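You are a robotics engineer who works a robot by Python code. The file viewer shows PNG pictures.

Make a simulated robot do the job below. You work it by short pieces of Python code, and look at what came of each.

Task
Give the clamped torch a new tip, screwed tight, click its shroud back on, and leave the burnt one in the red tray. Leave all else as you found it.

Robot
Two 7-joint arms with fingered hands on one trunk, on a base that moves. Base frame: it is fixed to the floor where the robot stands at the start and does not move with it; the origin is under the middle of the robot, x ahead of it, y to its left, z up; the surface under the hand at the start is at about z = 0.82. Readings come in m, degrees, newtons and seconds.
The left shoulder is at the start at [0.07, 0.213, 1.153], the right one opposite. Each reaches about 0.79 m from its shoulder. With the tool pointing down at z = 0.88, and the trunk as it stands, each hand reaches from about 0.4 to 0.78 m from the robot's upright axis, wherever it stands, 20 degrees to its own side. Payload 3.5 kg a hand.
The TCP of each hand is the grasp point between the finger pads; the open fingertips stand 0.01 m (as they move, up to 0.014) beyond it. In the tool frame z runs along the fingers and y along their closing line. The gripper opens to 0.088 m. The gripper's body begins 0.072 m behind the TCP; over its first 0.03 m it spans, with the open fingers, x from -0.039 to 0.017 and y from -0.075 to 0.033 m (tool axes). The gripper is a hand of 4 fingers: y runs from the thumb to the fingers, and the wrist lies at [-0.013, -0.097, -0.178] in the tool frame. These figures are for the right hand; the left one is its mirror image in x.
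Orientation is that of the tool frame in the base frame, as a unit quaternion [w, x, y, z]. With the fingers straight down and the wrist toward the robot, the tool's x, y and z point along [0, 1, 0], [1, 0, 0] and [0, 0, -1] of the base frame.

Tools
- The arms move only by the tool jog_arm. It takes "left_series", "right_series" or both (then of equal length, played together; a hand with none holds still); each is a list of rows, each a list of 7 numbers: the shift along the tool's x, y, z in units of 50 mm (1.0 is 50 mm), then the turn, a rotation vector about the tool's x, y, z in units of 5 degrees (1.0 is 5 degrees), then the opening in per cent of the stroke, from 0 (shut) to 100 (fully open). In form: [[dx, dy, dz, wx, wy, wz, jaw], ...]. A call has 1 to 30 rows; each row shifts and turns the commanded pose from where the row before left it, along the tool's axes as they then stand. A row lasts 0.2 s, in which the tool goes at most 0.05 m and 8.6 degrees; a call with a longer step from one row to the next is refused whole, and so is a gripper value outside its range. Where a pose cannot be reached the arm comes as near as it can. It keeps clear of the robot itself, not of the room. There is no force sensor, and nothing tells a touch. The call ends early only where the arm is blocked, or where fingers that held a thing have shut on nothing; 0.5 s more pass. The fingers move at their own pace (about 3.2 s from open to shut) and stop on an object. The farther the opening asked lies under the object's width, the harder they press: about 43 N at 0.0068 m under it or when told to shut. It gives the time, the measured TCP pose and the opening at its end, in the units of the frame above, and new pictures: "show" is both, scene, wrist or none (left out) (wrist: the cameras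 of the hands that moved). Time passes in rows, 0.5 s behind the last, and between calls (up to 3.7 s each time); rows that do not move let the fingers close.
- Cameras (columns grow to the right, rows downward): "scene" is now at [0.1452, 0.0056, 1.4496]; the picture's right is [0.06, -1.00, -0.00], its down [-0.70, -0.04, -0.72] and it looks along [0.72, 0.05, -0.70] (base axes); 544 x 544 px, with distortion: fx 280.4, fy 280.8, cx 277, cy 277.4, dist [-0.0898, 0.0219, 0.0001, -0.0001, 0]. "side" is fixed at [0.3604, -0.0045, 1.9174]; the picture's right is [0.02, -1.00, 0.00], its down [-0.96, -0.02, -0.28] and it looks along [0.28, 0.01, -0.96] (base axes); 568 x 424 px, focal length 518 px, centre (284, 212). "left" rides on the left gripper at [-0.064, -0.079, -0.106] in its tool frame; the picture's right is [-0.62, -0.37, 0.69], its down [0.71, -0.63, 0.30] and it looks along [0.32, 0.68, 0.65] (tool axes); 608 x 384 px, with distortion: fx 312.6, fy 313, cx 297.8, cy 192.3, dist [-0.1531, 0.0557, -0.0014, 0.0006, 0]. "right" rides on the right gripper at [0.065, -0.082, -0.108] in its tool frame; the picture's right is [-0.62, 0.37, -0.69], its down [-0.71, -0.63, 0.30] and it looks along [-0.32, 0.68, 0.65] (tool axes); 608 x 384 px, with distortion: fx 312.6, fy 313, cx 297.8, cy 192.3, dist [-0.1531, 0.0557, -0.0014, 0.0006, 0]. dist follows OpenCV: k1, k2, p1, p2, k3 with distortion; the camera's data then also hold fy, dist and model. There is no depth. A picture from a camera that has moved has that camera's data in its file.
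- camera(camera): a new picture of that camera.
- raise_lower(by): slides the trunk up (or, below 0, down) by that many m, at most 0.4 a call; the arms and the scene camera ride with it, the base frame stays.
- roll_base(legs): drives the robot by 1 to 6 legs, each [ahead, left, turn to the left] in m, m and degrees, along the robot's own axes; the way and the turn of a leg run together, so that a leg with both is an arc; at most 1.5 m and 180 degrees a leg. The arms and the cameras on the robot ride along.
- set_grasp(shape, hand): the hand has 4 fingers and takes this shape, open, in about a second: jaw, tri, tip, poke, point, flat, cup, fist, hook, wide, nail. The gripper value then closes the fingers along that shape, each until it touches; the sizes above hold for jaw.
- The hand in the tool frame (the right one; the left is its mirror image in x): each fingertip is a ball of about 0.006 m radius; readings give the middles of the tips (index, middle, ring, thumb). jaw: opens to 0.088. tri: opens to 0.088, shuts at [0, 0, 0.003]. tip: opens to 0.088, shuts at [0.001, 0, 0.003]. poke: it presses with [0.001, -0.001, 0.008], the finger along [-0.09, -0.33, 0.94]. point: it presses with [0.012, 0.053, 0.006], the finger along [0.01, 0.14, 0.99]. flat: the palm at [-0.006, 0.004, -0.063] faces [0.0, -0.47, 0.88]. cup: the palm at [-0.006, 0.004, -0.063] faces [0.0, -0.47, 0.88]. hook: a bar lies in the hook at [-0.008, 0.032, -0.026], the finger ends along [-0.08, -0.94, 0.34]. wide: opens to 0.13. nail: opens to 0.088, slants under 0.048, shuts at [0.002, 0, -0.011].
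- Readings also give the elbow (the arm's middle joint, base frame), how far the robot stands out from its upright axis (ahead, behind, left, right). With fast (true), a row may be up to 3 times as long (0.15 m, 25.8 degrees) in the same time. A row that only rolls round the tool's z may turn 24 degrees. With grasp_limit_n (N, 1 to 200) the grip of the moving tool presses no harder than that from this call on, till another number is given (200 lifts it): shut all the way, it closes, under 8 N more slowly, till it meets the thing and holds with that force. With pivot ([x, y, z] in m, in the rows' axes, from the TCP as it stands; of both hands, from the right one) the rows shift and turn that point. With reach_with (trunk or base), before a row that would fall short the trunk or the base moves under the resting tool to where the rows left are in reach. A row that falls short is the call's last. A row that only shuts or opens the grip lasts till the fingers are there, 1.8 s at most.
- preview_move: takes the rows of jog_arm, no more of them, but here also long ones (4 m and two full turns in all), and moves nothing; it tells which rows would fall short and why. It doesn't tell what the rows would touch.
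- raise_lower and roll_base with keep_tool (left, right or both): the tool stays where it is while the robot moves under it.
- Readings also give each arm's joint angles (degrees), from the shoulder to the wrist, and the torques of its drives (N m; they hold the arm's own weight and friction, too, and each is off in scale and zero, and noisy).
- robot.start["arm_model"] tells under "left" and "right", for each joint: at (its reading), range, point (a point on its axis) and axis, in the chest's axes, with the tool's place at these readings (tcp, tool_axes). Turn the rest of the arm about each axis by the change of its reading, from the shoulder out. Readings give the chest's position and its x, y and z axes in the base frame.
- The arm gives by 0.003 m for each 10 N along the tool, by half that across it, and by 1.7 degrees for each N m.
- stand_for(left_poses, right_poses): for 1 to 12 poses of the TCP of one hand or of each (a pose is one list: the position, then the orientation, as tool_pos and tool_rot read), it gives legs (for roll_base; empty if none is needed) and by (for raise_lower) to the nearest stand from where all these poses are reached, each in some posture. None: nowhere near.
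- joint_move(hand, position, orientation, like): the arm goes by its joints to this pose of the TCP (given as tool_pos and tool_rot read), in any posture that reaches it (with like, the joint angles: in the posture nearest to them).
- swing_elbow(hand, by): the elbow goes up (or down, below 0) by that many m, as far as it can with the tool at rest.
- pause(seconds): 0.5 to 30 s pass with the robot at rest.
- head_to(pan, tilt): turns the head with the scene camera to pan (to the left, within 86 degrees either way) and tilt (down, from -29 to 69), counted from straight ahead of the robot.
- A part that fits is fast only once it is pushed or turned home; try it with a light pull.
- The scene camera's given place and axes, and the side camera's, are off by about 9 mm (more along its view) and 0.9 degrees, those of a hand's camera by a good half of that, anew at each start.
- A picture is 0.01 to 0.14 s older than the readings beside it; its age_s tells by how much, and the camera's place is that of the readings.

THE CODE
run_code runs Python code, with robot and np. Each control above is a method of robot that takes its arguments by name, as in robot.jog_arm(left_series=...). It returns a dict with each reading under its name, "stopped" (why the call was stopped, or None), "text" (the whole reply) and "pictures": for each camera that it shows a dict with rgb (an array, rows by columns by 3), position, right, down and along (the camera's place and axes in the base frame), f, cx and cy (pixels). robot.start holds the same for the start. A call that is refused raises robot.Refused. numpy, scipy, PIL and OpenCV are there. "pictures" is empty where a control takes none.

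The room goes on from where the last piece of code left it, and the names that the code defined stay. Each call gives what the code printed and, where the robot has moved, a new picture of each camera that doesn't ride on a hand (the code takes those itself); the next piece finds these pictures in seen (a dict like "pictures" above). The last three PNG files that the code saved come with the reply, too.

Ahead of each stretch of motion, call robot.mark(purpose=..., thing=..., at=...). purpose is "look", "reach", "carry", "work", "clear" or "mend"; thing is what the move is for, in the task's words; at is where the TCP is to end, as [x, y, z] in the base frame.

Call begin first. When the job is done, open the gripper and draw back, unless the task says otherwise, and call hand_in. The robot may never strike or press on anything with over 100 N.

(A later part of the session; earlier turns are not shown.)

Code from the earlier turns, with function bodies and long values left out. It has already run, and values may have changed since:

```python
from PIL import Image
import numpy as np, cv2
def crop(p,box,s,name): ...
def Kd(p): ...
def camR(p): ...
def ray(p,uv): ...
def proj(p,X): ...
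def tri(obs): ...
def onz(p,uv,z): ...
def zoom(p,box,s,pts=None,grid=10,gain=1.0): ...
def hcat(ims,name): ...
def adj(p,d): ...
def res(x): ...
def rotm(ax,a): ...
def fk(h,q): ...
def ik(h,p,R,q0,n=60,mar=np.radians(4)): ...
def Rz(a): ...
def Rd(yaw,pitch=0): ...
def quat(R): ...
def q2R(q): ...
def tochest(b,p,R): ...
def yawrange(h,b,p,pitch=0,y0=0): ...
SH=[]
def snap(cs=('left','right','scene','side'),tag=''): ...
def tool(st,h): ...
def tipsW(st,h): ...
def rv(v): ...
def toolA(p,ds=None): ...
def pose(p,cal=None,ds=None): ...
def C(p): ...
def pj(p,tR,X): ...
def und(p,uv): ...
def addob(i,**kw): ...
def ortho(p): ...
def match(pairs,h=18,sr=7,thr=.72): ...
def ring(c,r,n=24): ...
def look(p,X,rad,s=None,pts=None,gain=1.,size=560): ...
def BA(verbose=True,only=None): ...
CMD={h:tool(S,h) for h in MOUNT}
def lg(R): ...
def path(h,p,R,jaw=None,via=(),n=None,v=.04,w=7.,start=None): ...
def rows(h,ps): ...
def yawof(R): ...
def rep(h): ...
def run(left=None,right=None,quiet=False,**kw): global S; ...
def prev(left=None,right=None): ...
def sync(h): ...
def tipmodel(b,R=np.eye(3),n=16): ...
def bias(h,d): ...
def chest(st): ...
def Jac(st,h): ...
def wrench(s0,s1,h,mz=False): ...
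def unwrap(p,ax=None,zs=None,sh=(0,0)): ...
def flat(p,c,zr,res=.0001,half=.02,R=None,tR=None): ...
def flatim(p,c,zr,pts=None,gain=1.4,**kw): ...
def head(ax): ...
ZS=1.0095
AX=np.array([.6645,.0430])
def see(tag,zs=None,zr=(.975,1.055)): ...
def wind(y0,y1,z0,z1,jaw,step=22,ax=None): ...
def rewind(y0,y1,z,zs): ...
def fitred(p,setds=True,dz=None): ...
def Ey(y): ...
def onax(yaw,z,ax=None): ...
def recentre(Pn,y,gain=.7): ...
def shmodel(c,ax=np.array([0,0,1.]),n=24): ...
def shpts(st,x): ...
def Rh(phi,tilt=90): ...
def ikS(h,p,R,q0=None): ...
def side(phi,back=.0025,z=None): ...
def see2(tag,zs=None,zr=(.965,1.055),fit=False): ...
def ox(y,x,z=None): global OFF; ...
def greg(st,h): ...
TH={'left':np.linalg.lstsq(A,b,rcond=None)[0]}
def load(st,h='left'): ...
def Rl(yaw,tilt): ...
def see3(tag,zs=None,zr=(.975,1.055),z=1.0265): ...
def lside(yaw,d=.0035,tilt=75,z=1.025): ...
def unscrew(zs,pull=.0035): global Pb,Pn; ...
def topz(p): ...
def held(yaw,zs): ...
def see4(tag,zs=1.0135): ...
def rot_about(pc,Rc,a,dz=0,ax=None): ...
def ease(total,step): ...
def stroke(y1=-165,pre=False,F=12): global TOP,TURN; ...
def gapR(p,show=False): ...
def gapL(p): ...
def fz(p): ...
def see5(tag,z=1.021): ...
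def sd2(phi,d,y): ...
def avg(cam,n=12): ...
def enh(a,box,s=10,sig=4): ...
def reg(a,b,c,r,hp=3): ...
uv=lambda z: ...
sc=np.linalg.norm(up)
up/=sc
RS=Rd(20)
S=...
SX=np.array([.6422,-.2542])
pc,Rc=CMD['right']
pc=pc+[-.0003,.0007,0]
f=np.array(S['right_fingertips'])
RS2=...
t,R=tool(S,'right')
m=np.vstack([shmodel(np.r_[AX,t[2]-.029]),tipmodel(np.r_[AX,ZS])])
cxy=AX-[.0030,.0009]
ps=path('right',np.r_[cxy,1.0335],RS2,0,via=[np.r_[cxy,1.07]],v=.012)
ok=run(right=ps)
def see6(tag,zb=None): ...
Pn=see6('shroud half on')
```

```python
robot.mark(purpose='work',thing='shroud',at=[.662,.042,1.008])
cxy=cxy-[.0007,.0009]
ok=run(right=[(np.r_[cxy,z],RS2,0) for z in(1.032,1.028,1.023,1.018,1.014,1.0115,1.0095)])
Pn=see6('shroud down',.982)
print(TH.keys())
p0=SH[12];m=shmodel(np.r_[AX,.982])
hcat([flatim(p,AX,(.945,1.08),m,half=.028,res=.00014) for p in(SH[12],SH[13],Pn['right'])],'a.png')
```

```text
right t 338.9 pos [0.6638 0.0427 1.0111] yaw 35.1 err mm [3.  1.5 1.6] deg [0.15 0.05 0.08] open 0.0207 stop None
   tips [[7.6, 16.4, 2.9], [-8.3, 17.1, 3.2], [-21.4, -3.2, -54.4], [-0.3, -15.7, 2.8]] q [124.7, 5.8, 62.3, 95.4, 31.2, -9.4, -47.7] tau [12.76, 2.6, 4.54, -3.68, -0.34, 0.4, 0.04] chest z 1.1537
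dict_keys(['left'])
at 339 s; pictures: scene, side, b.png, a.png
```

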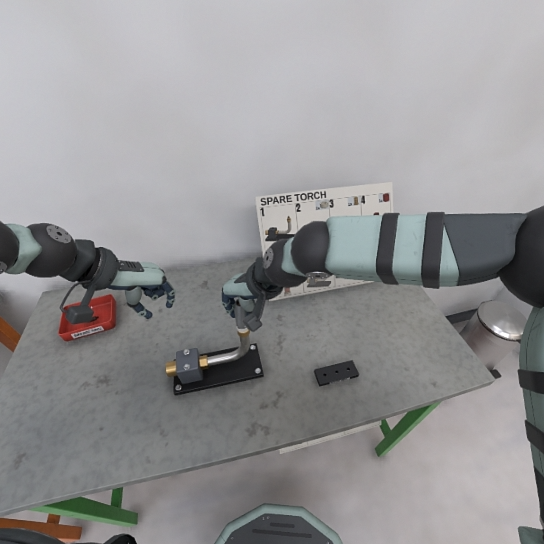

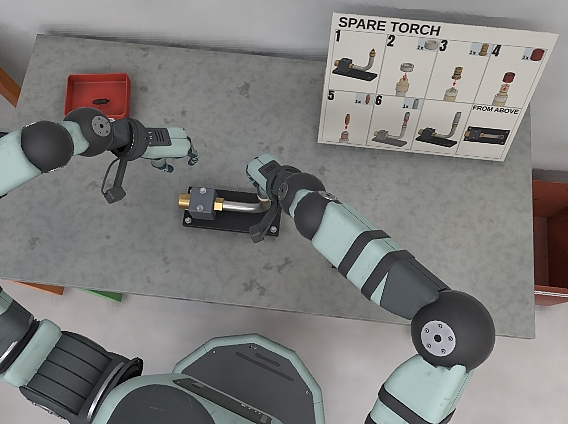

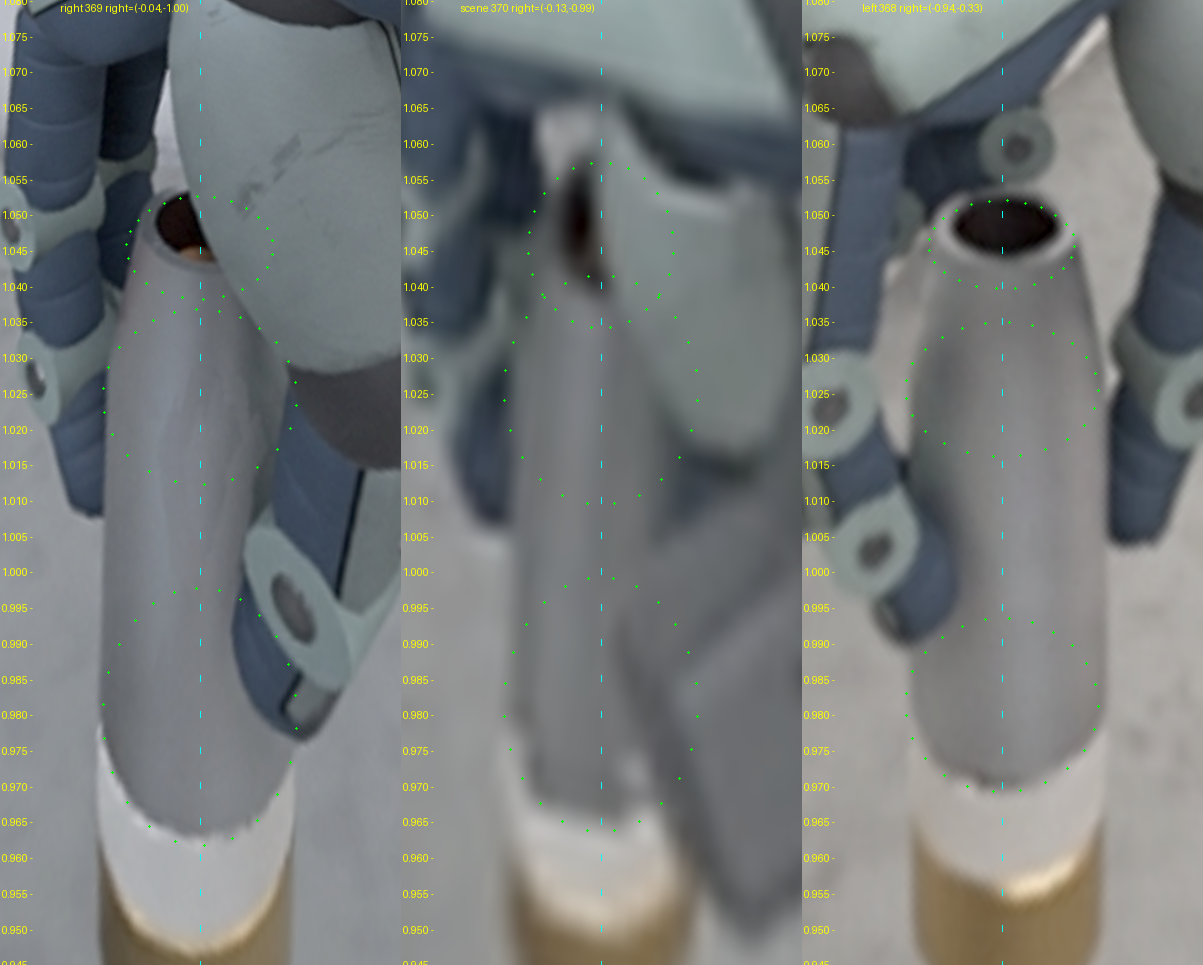

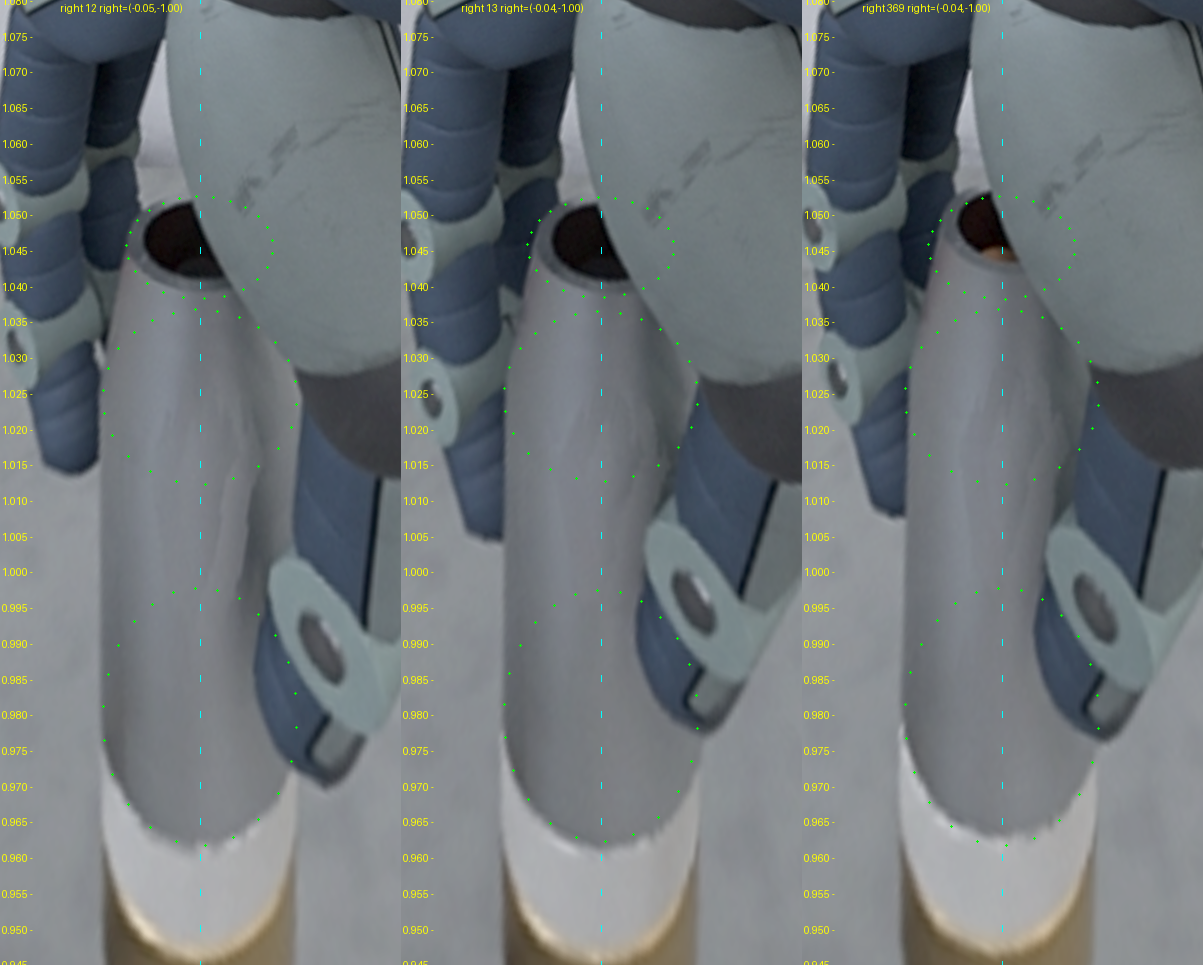

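```python
B0=Pn;ALa=avg('left',6)
ok=run(right=[(np.r_[cxy,z],RS2,0) for z in(1.008,1.0062,1.0045)],grasp_limit_n=20)
B1=see6('shroud pressed',.982);ALb=avg('left',6)
def dz(a,b):
    d0,e0=reg(a,b,uv(.955),9);d1,e1=reg(a,b,uv(1.047),10);return ((d1-d0)@up/sc).round(2),round(e0,3),round(e1,3)
print('shroud top moved mm',dz(ALa,ALb))
hcat([flatim(p,AX,(.945,1.08),m,half=.028,res=.00014) for p in(SH[13],B0['right'],B1['right'])],'a.png')
```

```text
3.421568993071617
right t 339.7 pos [0.6633 0.044  1.0092] yaw 35.1 err mm [2.5 2.8 4.7] deg [ 0.15 -0.21  0.13] open 0.0197 stop None
   tips [[7.6, 16.4, 2.9], [-6.2, 16.7, 2.3], [-21.4, -3.2, -54.4], [-0.3, -15.8, 1.9]] q [124.3, 5.6, 62.1, 95.4, 30.8, -8.9, -47.8] tau [10.25, 2.43, 2.45, -3.21, 0.21, 0.36, -0.09] chest z 1.1544
5.283577741294812
shroud top moved mm (np.float64(-2.93), np.float64(0.024), np.float64(0.268))
at 340 s; pictures: scene, side, b.png, a.png
```

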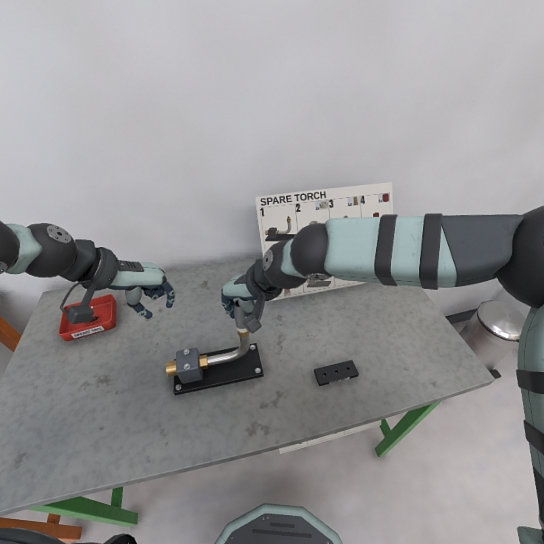

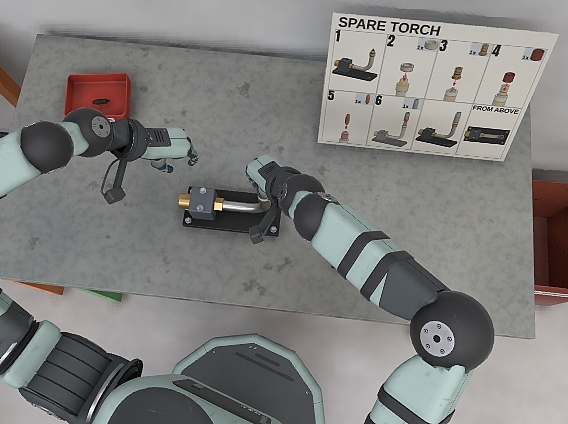

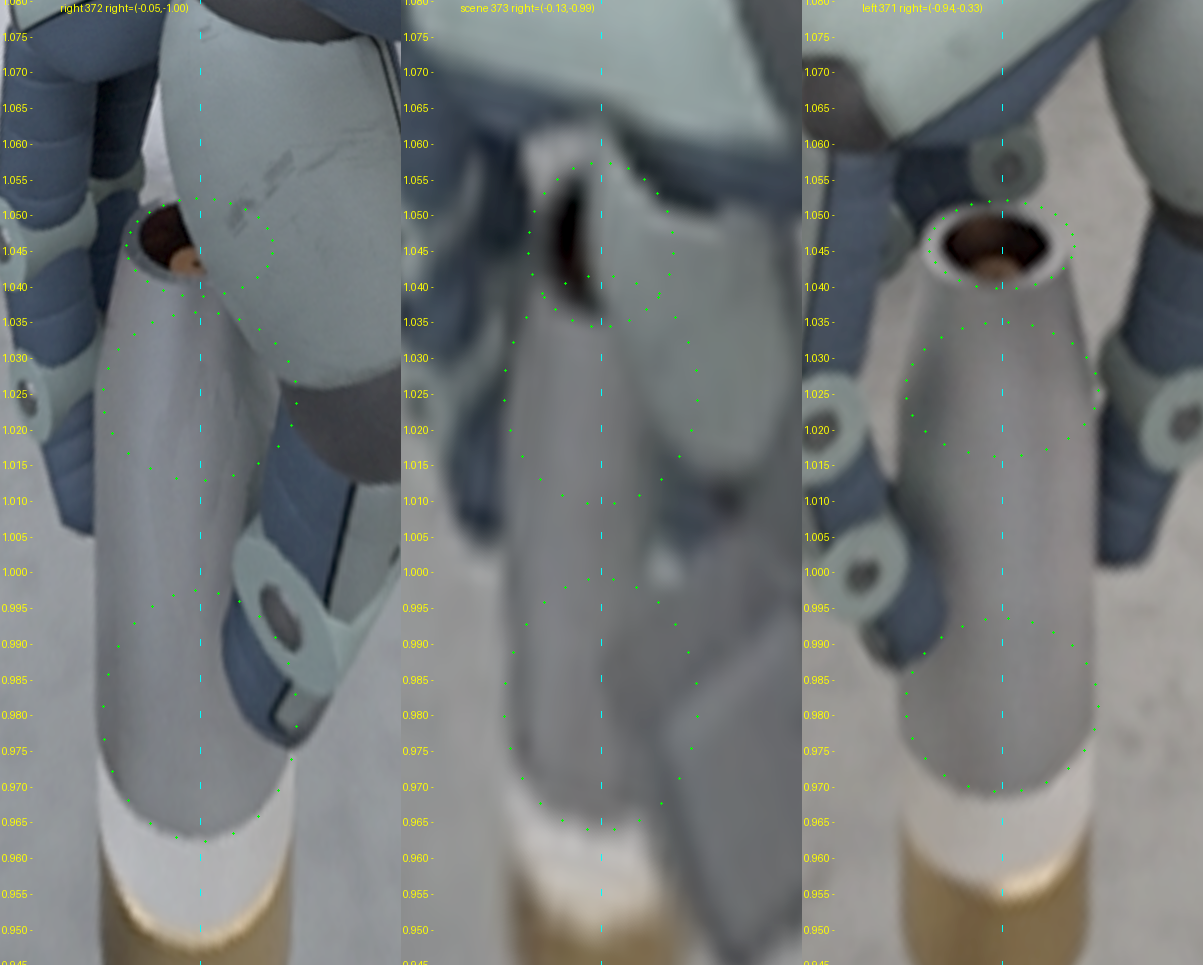

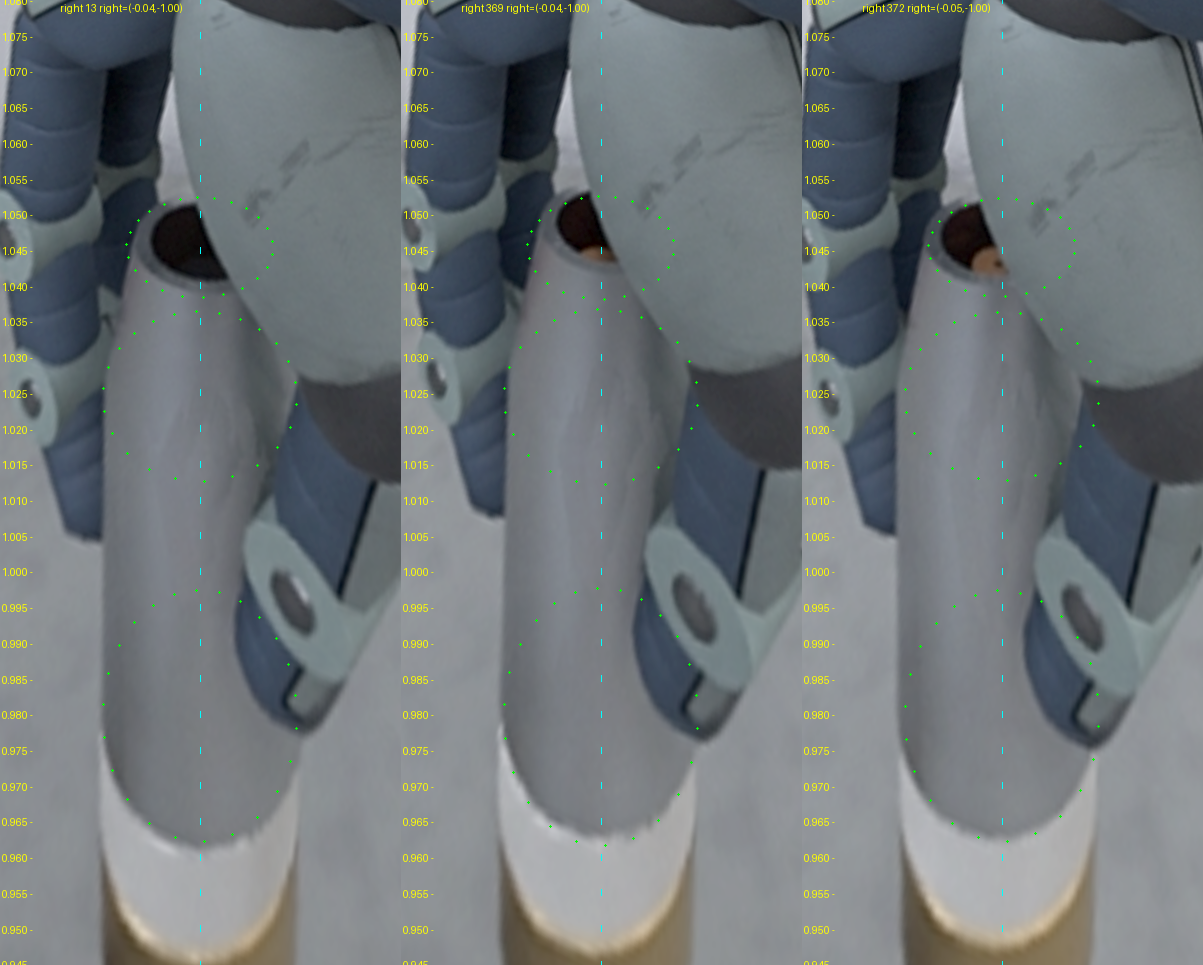

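```python
cxy=cxy+[.0008,.0004]
ok=run(right=[(np.r_[cxy,z],RS2,0) for z in(1.003,1.0012)])
B2=snap(('left','right'),'pressed hard');ALc=avg('left',6)
def dz(a,b):
    d0,e0=reg(a,b,uv(.955),9);d1,e1=reg(a,b,uv(1.046),8);return ((d1-d0)@up/sc).round(2),round(e0,3),round(e1,3)
print('shroud top moved mm',dz(ALb,ALc))
ok=run(right=[(np.r_[cxy,z],RS2,0) for z in(1.005,1.0085,1.0115)])
B3=see6('shroud pull',.982);ALd=avg('left',6)
print('shroud top moved mm',dz(ALb,ALd))
hcat([flatim(p,AX,(.945,1.08),m,half=.022,res=.00014) for p in(B0['left'],B1['left'],B2['left'],B3['left'])],'a.png')
```

```text
right t 340.4 pos [0.6633 0.0434 1.0068] yaw 35.0 err mm [1.7 1.8 5.6] deg [ 0.2  -0.36 -0.03] open 0.0199 stop None
   tips [[6.9, 15.3, 3.4], [-7.3, 17.5, 1.9], [-21.4, -3.2, -54.4], [-0.3, -15.8, 1.9]] q [124.2, 5.5, 62.0, 95.2, 30.7, -8.8, -47.8] tau [9.03, 1.73, 1.11, -2.07, 0.56, 0.39, -0.18] chest z 1.1538
1.9547734519823763
shroud top moved mm (np.float64(-0.02), np.float64(0.021), np.float64(0.095))
right t 341.5 pos [0.6644 0.0425 1.0101] yaw 35.1 err mm [ 2.8  0.9 -1.4] deg [0.11 0.2  0.08] open 0.0194 stop None
   tips [[6.7, 16.6, 2.4], [-7.2, 16.9, 3.3], [-21.4, -3.2, -54.4], [-0.3, -15.8, 1.9]] q [124.3, 6.0, 63.2, 95.5, 32.1, -9.3, -47.9] tau [15.88, 4.96, 5.96, -5.63, -0.67, 0.93, -0.08] chest z 1.1526
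5.77551625653073
shroud top moved mm (np.float64(0.28), np.float64(0.029), np.float64(0.188))
at 341 s; pictures: scene, side, b.png, a.png
```

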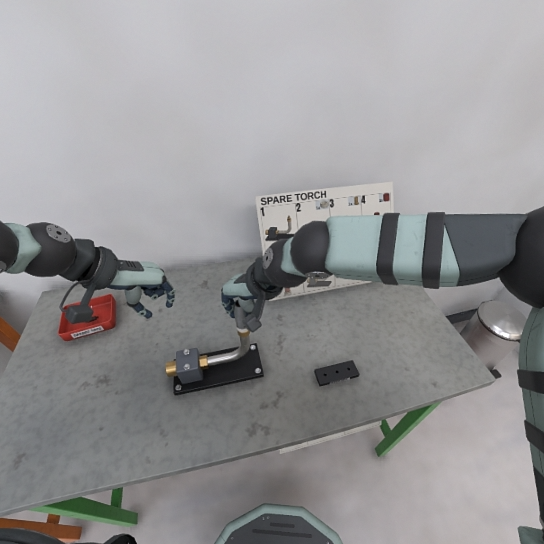

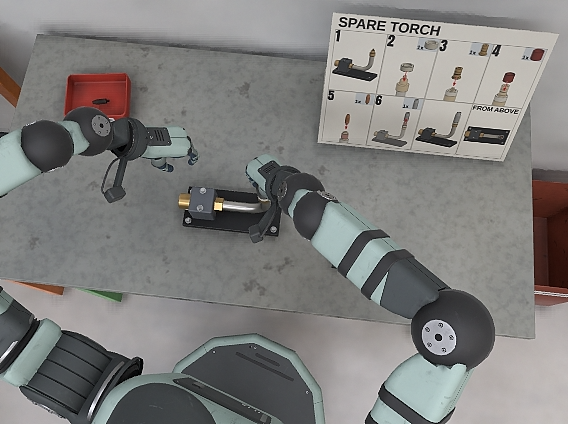

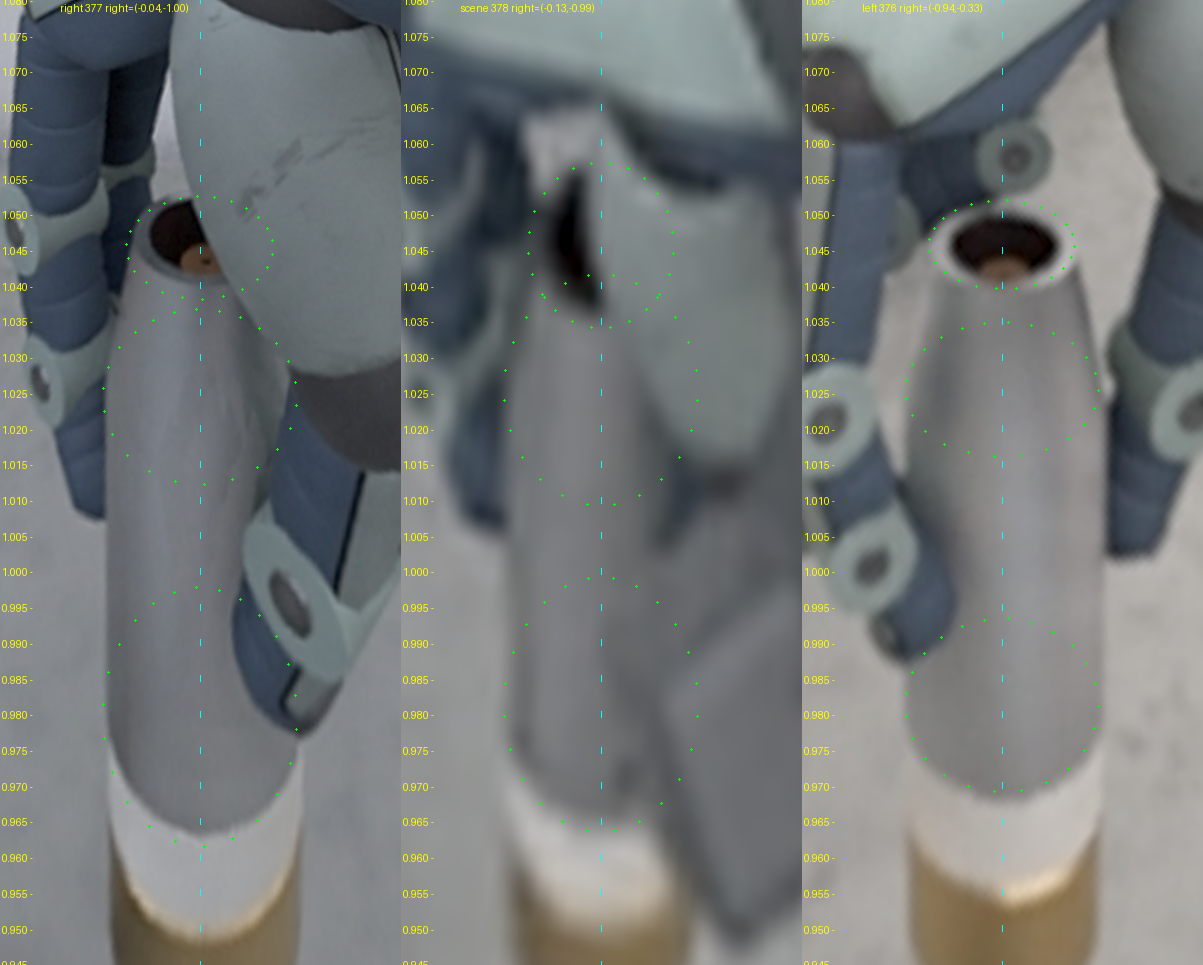

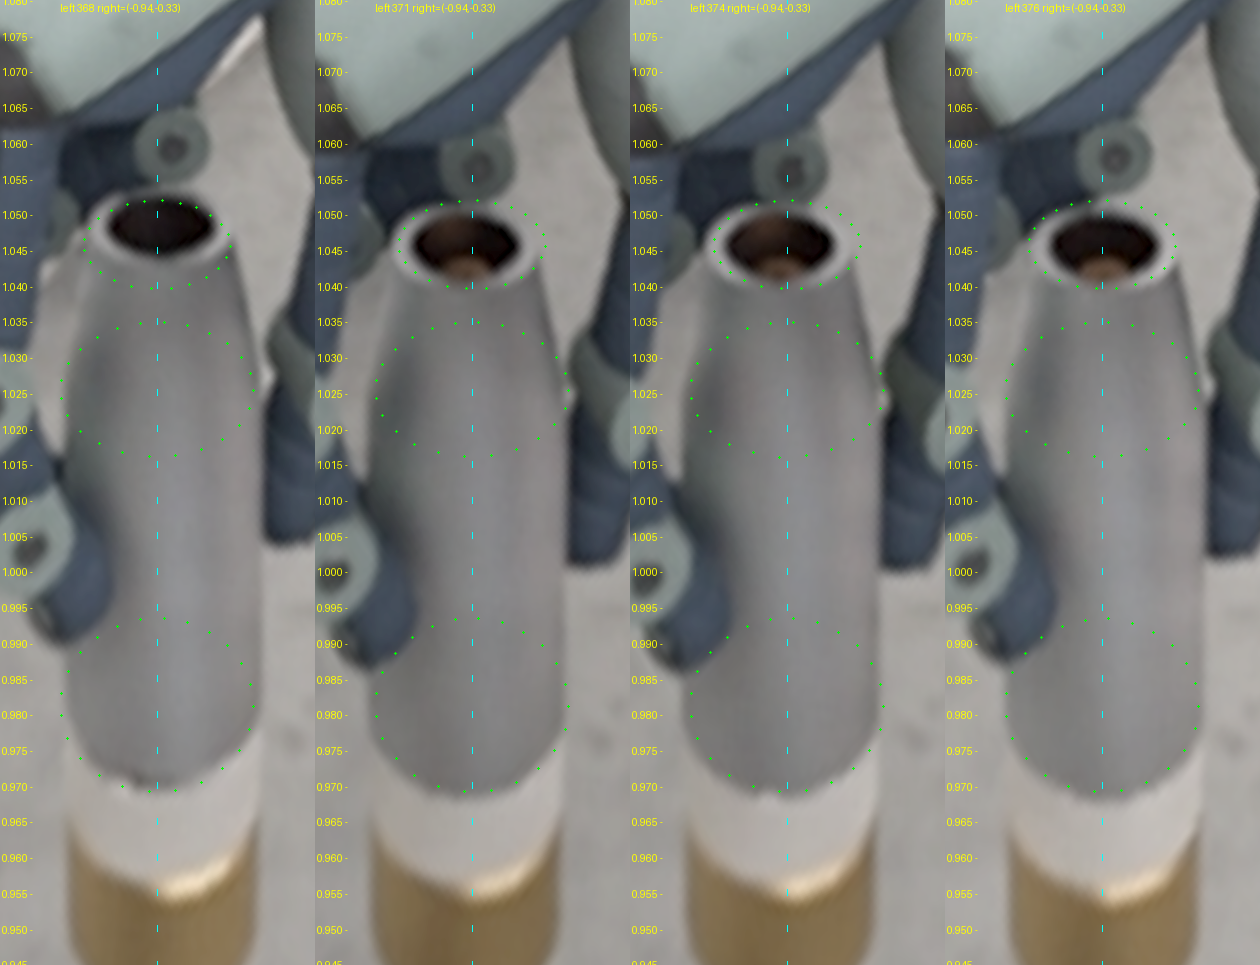

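```python
robot.mark(purpose='clear',thing='shroud',at=[.62,-.13,1.11])
pq=np.r_[cxy+[.001,.0005],1.007]
ok=run(right=[(pq,RS2,0),(pq,RS2,62)])
ps=path('right',np.array([.62,-.13,1.11]),Rd(25),100,via=[pq+[0,0,.08],pq+[0,0,.12],(.64,-.03,1.115)],v=.035)
print(np.array([p for p,_,_ in ps]).round(3).tolist())
L=path('left',np.array([.665,.235,1.085]),Rd(-60),100,n=len(ps))
r=robot.preview_move(left_series=rows('left',L),right_series=rows('right',ps));print(r['text'])
if ok and 'every row' in r['text']: ok=run(right=ps,left=L)
Pn=see6('done',.982)
hcat([Image.fromarray(Pn[c]['rgb']) for c in('left','right')],'a.png')
s0=[p for p in SH if p['cam']=='side'][0]
hcat([Image.fromarray(s0['rgb']),Image.fromarray(Pn and snap(('side',),'done')['side']['rgb'])],'c.png')
```

```text
right t 343.1 pos [0.6646 0.0424 1.0065] yaw 35.1 err mm [ 2.   0.3 -0.5] deg [0.   0.   0.08] open 0.0536 stop None
   tips [[6.5, 33.2, 3.0], [-7.7, 33.9, 3.3], [-20.7, -6.5, -46.9], [0.1, -33.8, 2.5]] q [123.9, 5.5, 62.9, 95.0, 31.9, -9.0, -48.1] tau [14.13, 3.22, 5.46, -3.03, -0.6, 0.25, 0.02] chest z 1.1525
[[0.663, 0.042, 1.021], [0.662, 0.041, 1.049], [0.66, 0.034, 1.083], [0.654, 0.011, 1.106], [0.645, -0.022, 1.114], [0.637, -0.055, 1.114], [0.629, -0.089, 1.112], [0.623, -0.116, 1.111], [0.62, -0.13, 1.11]]
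every row is in reach
left fingertips at the last pose, as now bent (base frame): [[0.675, 0.215, 1.078], [0.672, 0.238, 1.121], [0.681, 0.248, 1.128], [0.656, 0.249, 1.079]]
right fingertips at the last pose, as now bent (base frame): [[0.648, -0.109, 1.106], [0.655, -0.122, 1.106], [0.625, -0.151, 1.156], [0.591, -0.144, 1.107]]
left t 346.0 pos [0.6668 0.2305 1.0815] yaw -60.2 err mm [ 1.8 -4.5 -3.5] deg [-0.36  0.02 -0.2 ] open 0.0813 stop None
   tips [[-0.3, 49.2, 1.6], [8.3, -3.4, -39.4], [21.7, -6.8, -47.3], [-0.6, -50.2, 1.2]] q [165.9, 74.7, 42.8, 124.2, 64.6, -21.4, -71.4] tau [9.35, -12.38, 4.07, -2.29, -0.63, -0.19, -0.05] chest z 1.1523
right t 346.0 pos [ 0.6232 -0.131   1.1091] yaw 24.9 err mm [ 3.2 -1.  -0.9] deg [-0.1   0.06 -0.09] open 0.0876 stop None
   tips [[8.0, 48.6, 2.2], [-7.5, 50.5, 3.0], [-20.7, -6.5, -46.9], [0.3, -50.1, 1.1]] q [138.9, 30.9, 58.6, 101.3, 40.3, -23.0, -54.9] tau [11.72, -1.68, 5.9, -3.72, -0.68, 0.24, 0.03] chest z 1.1523
at 348 s; pictures: scene, side, b.png, a.png, c.png
```

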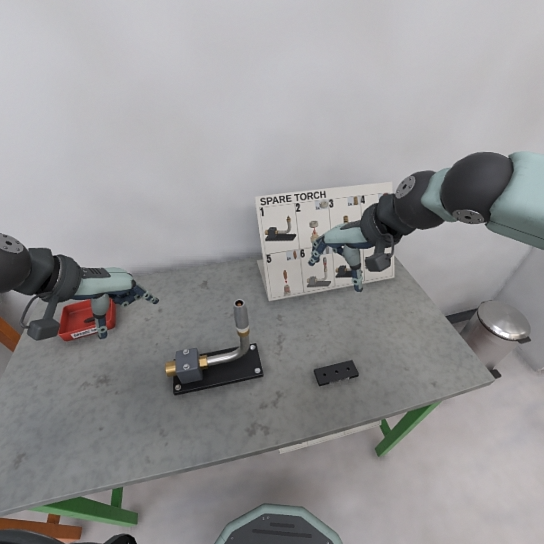

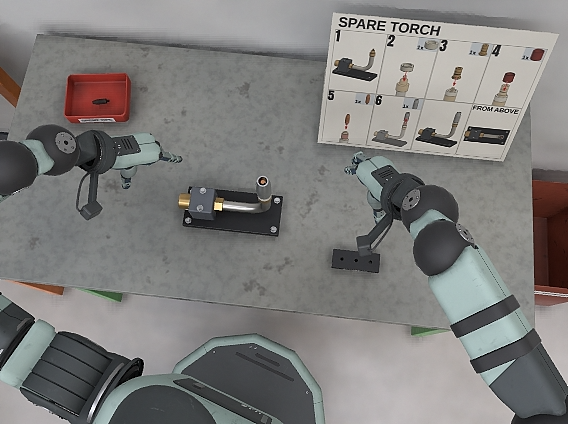

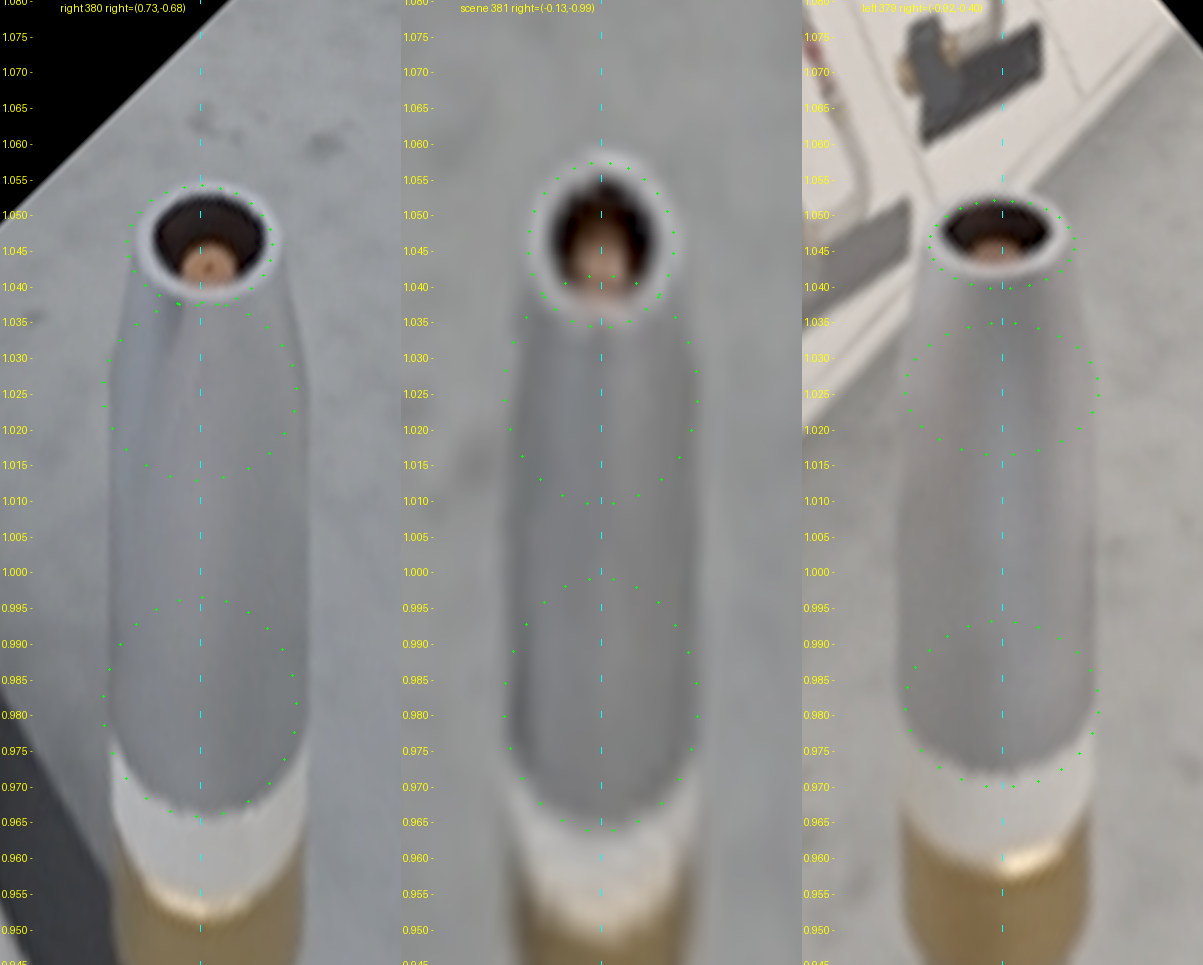

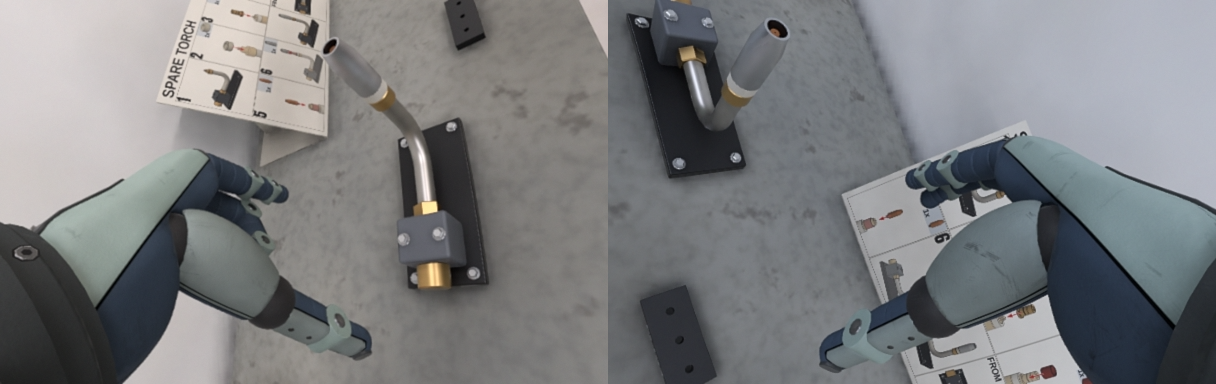

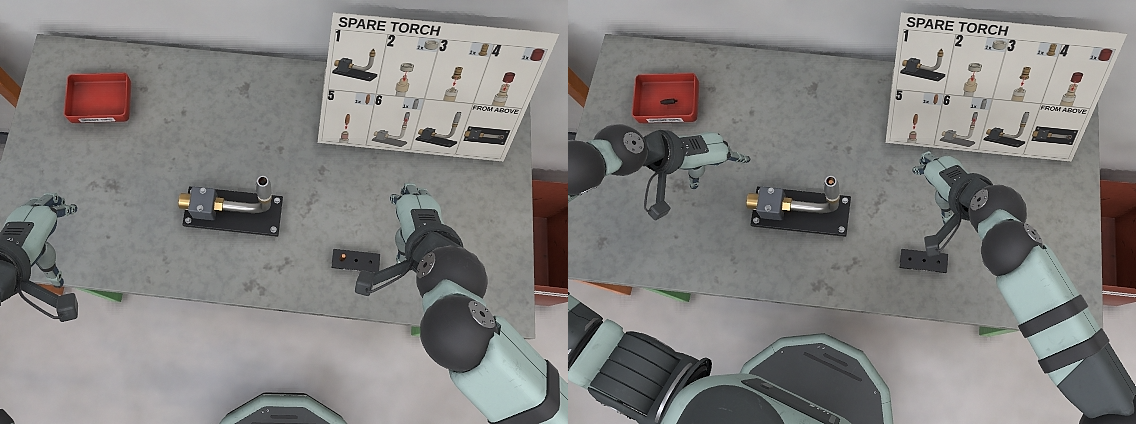

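Request:
hand_in()

```text
Handed in.
```

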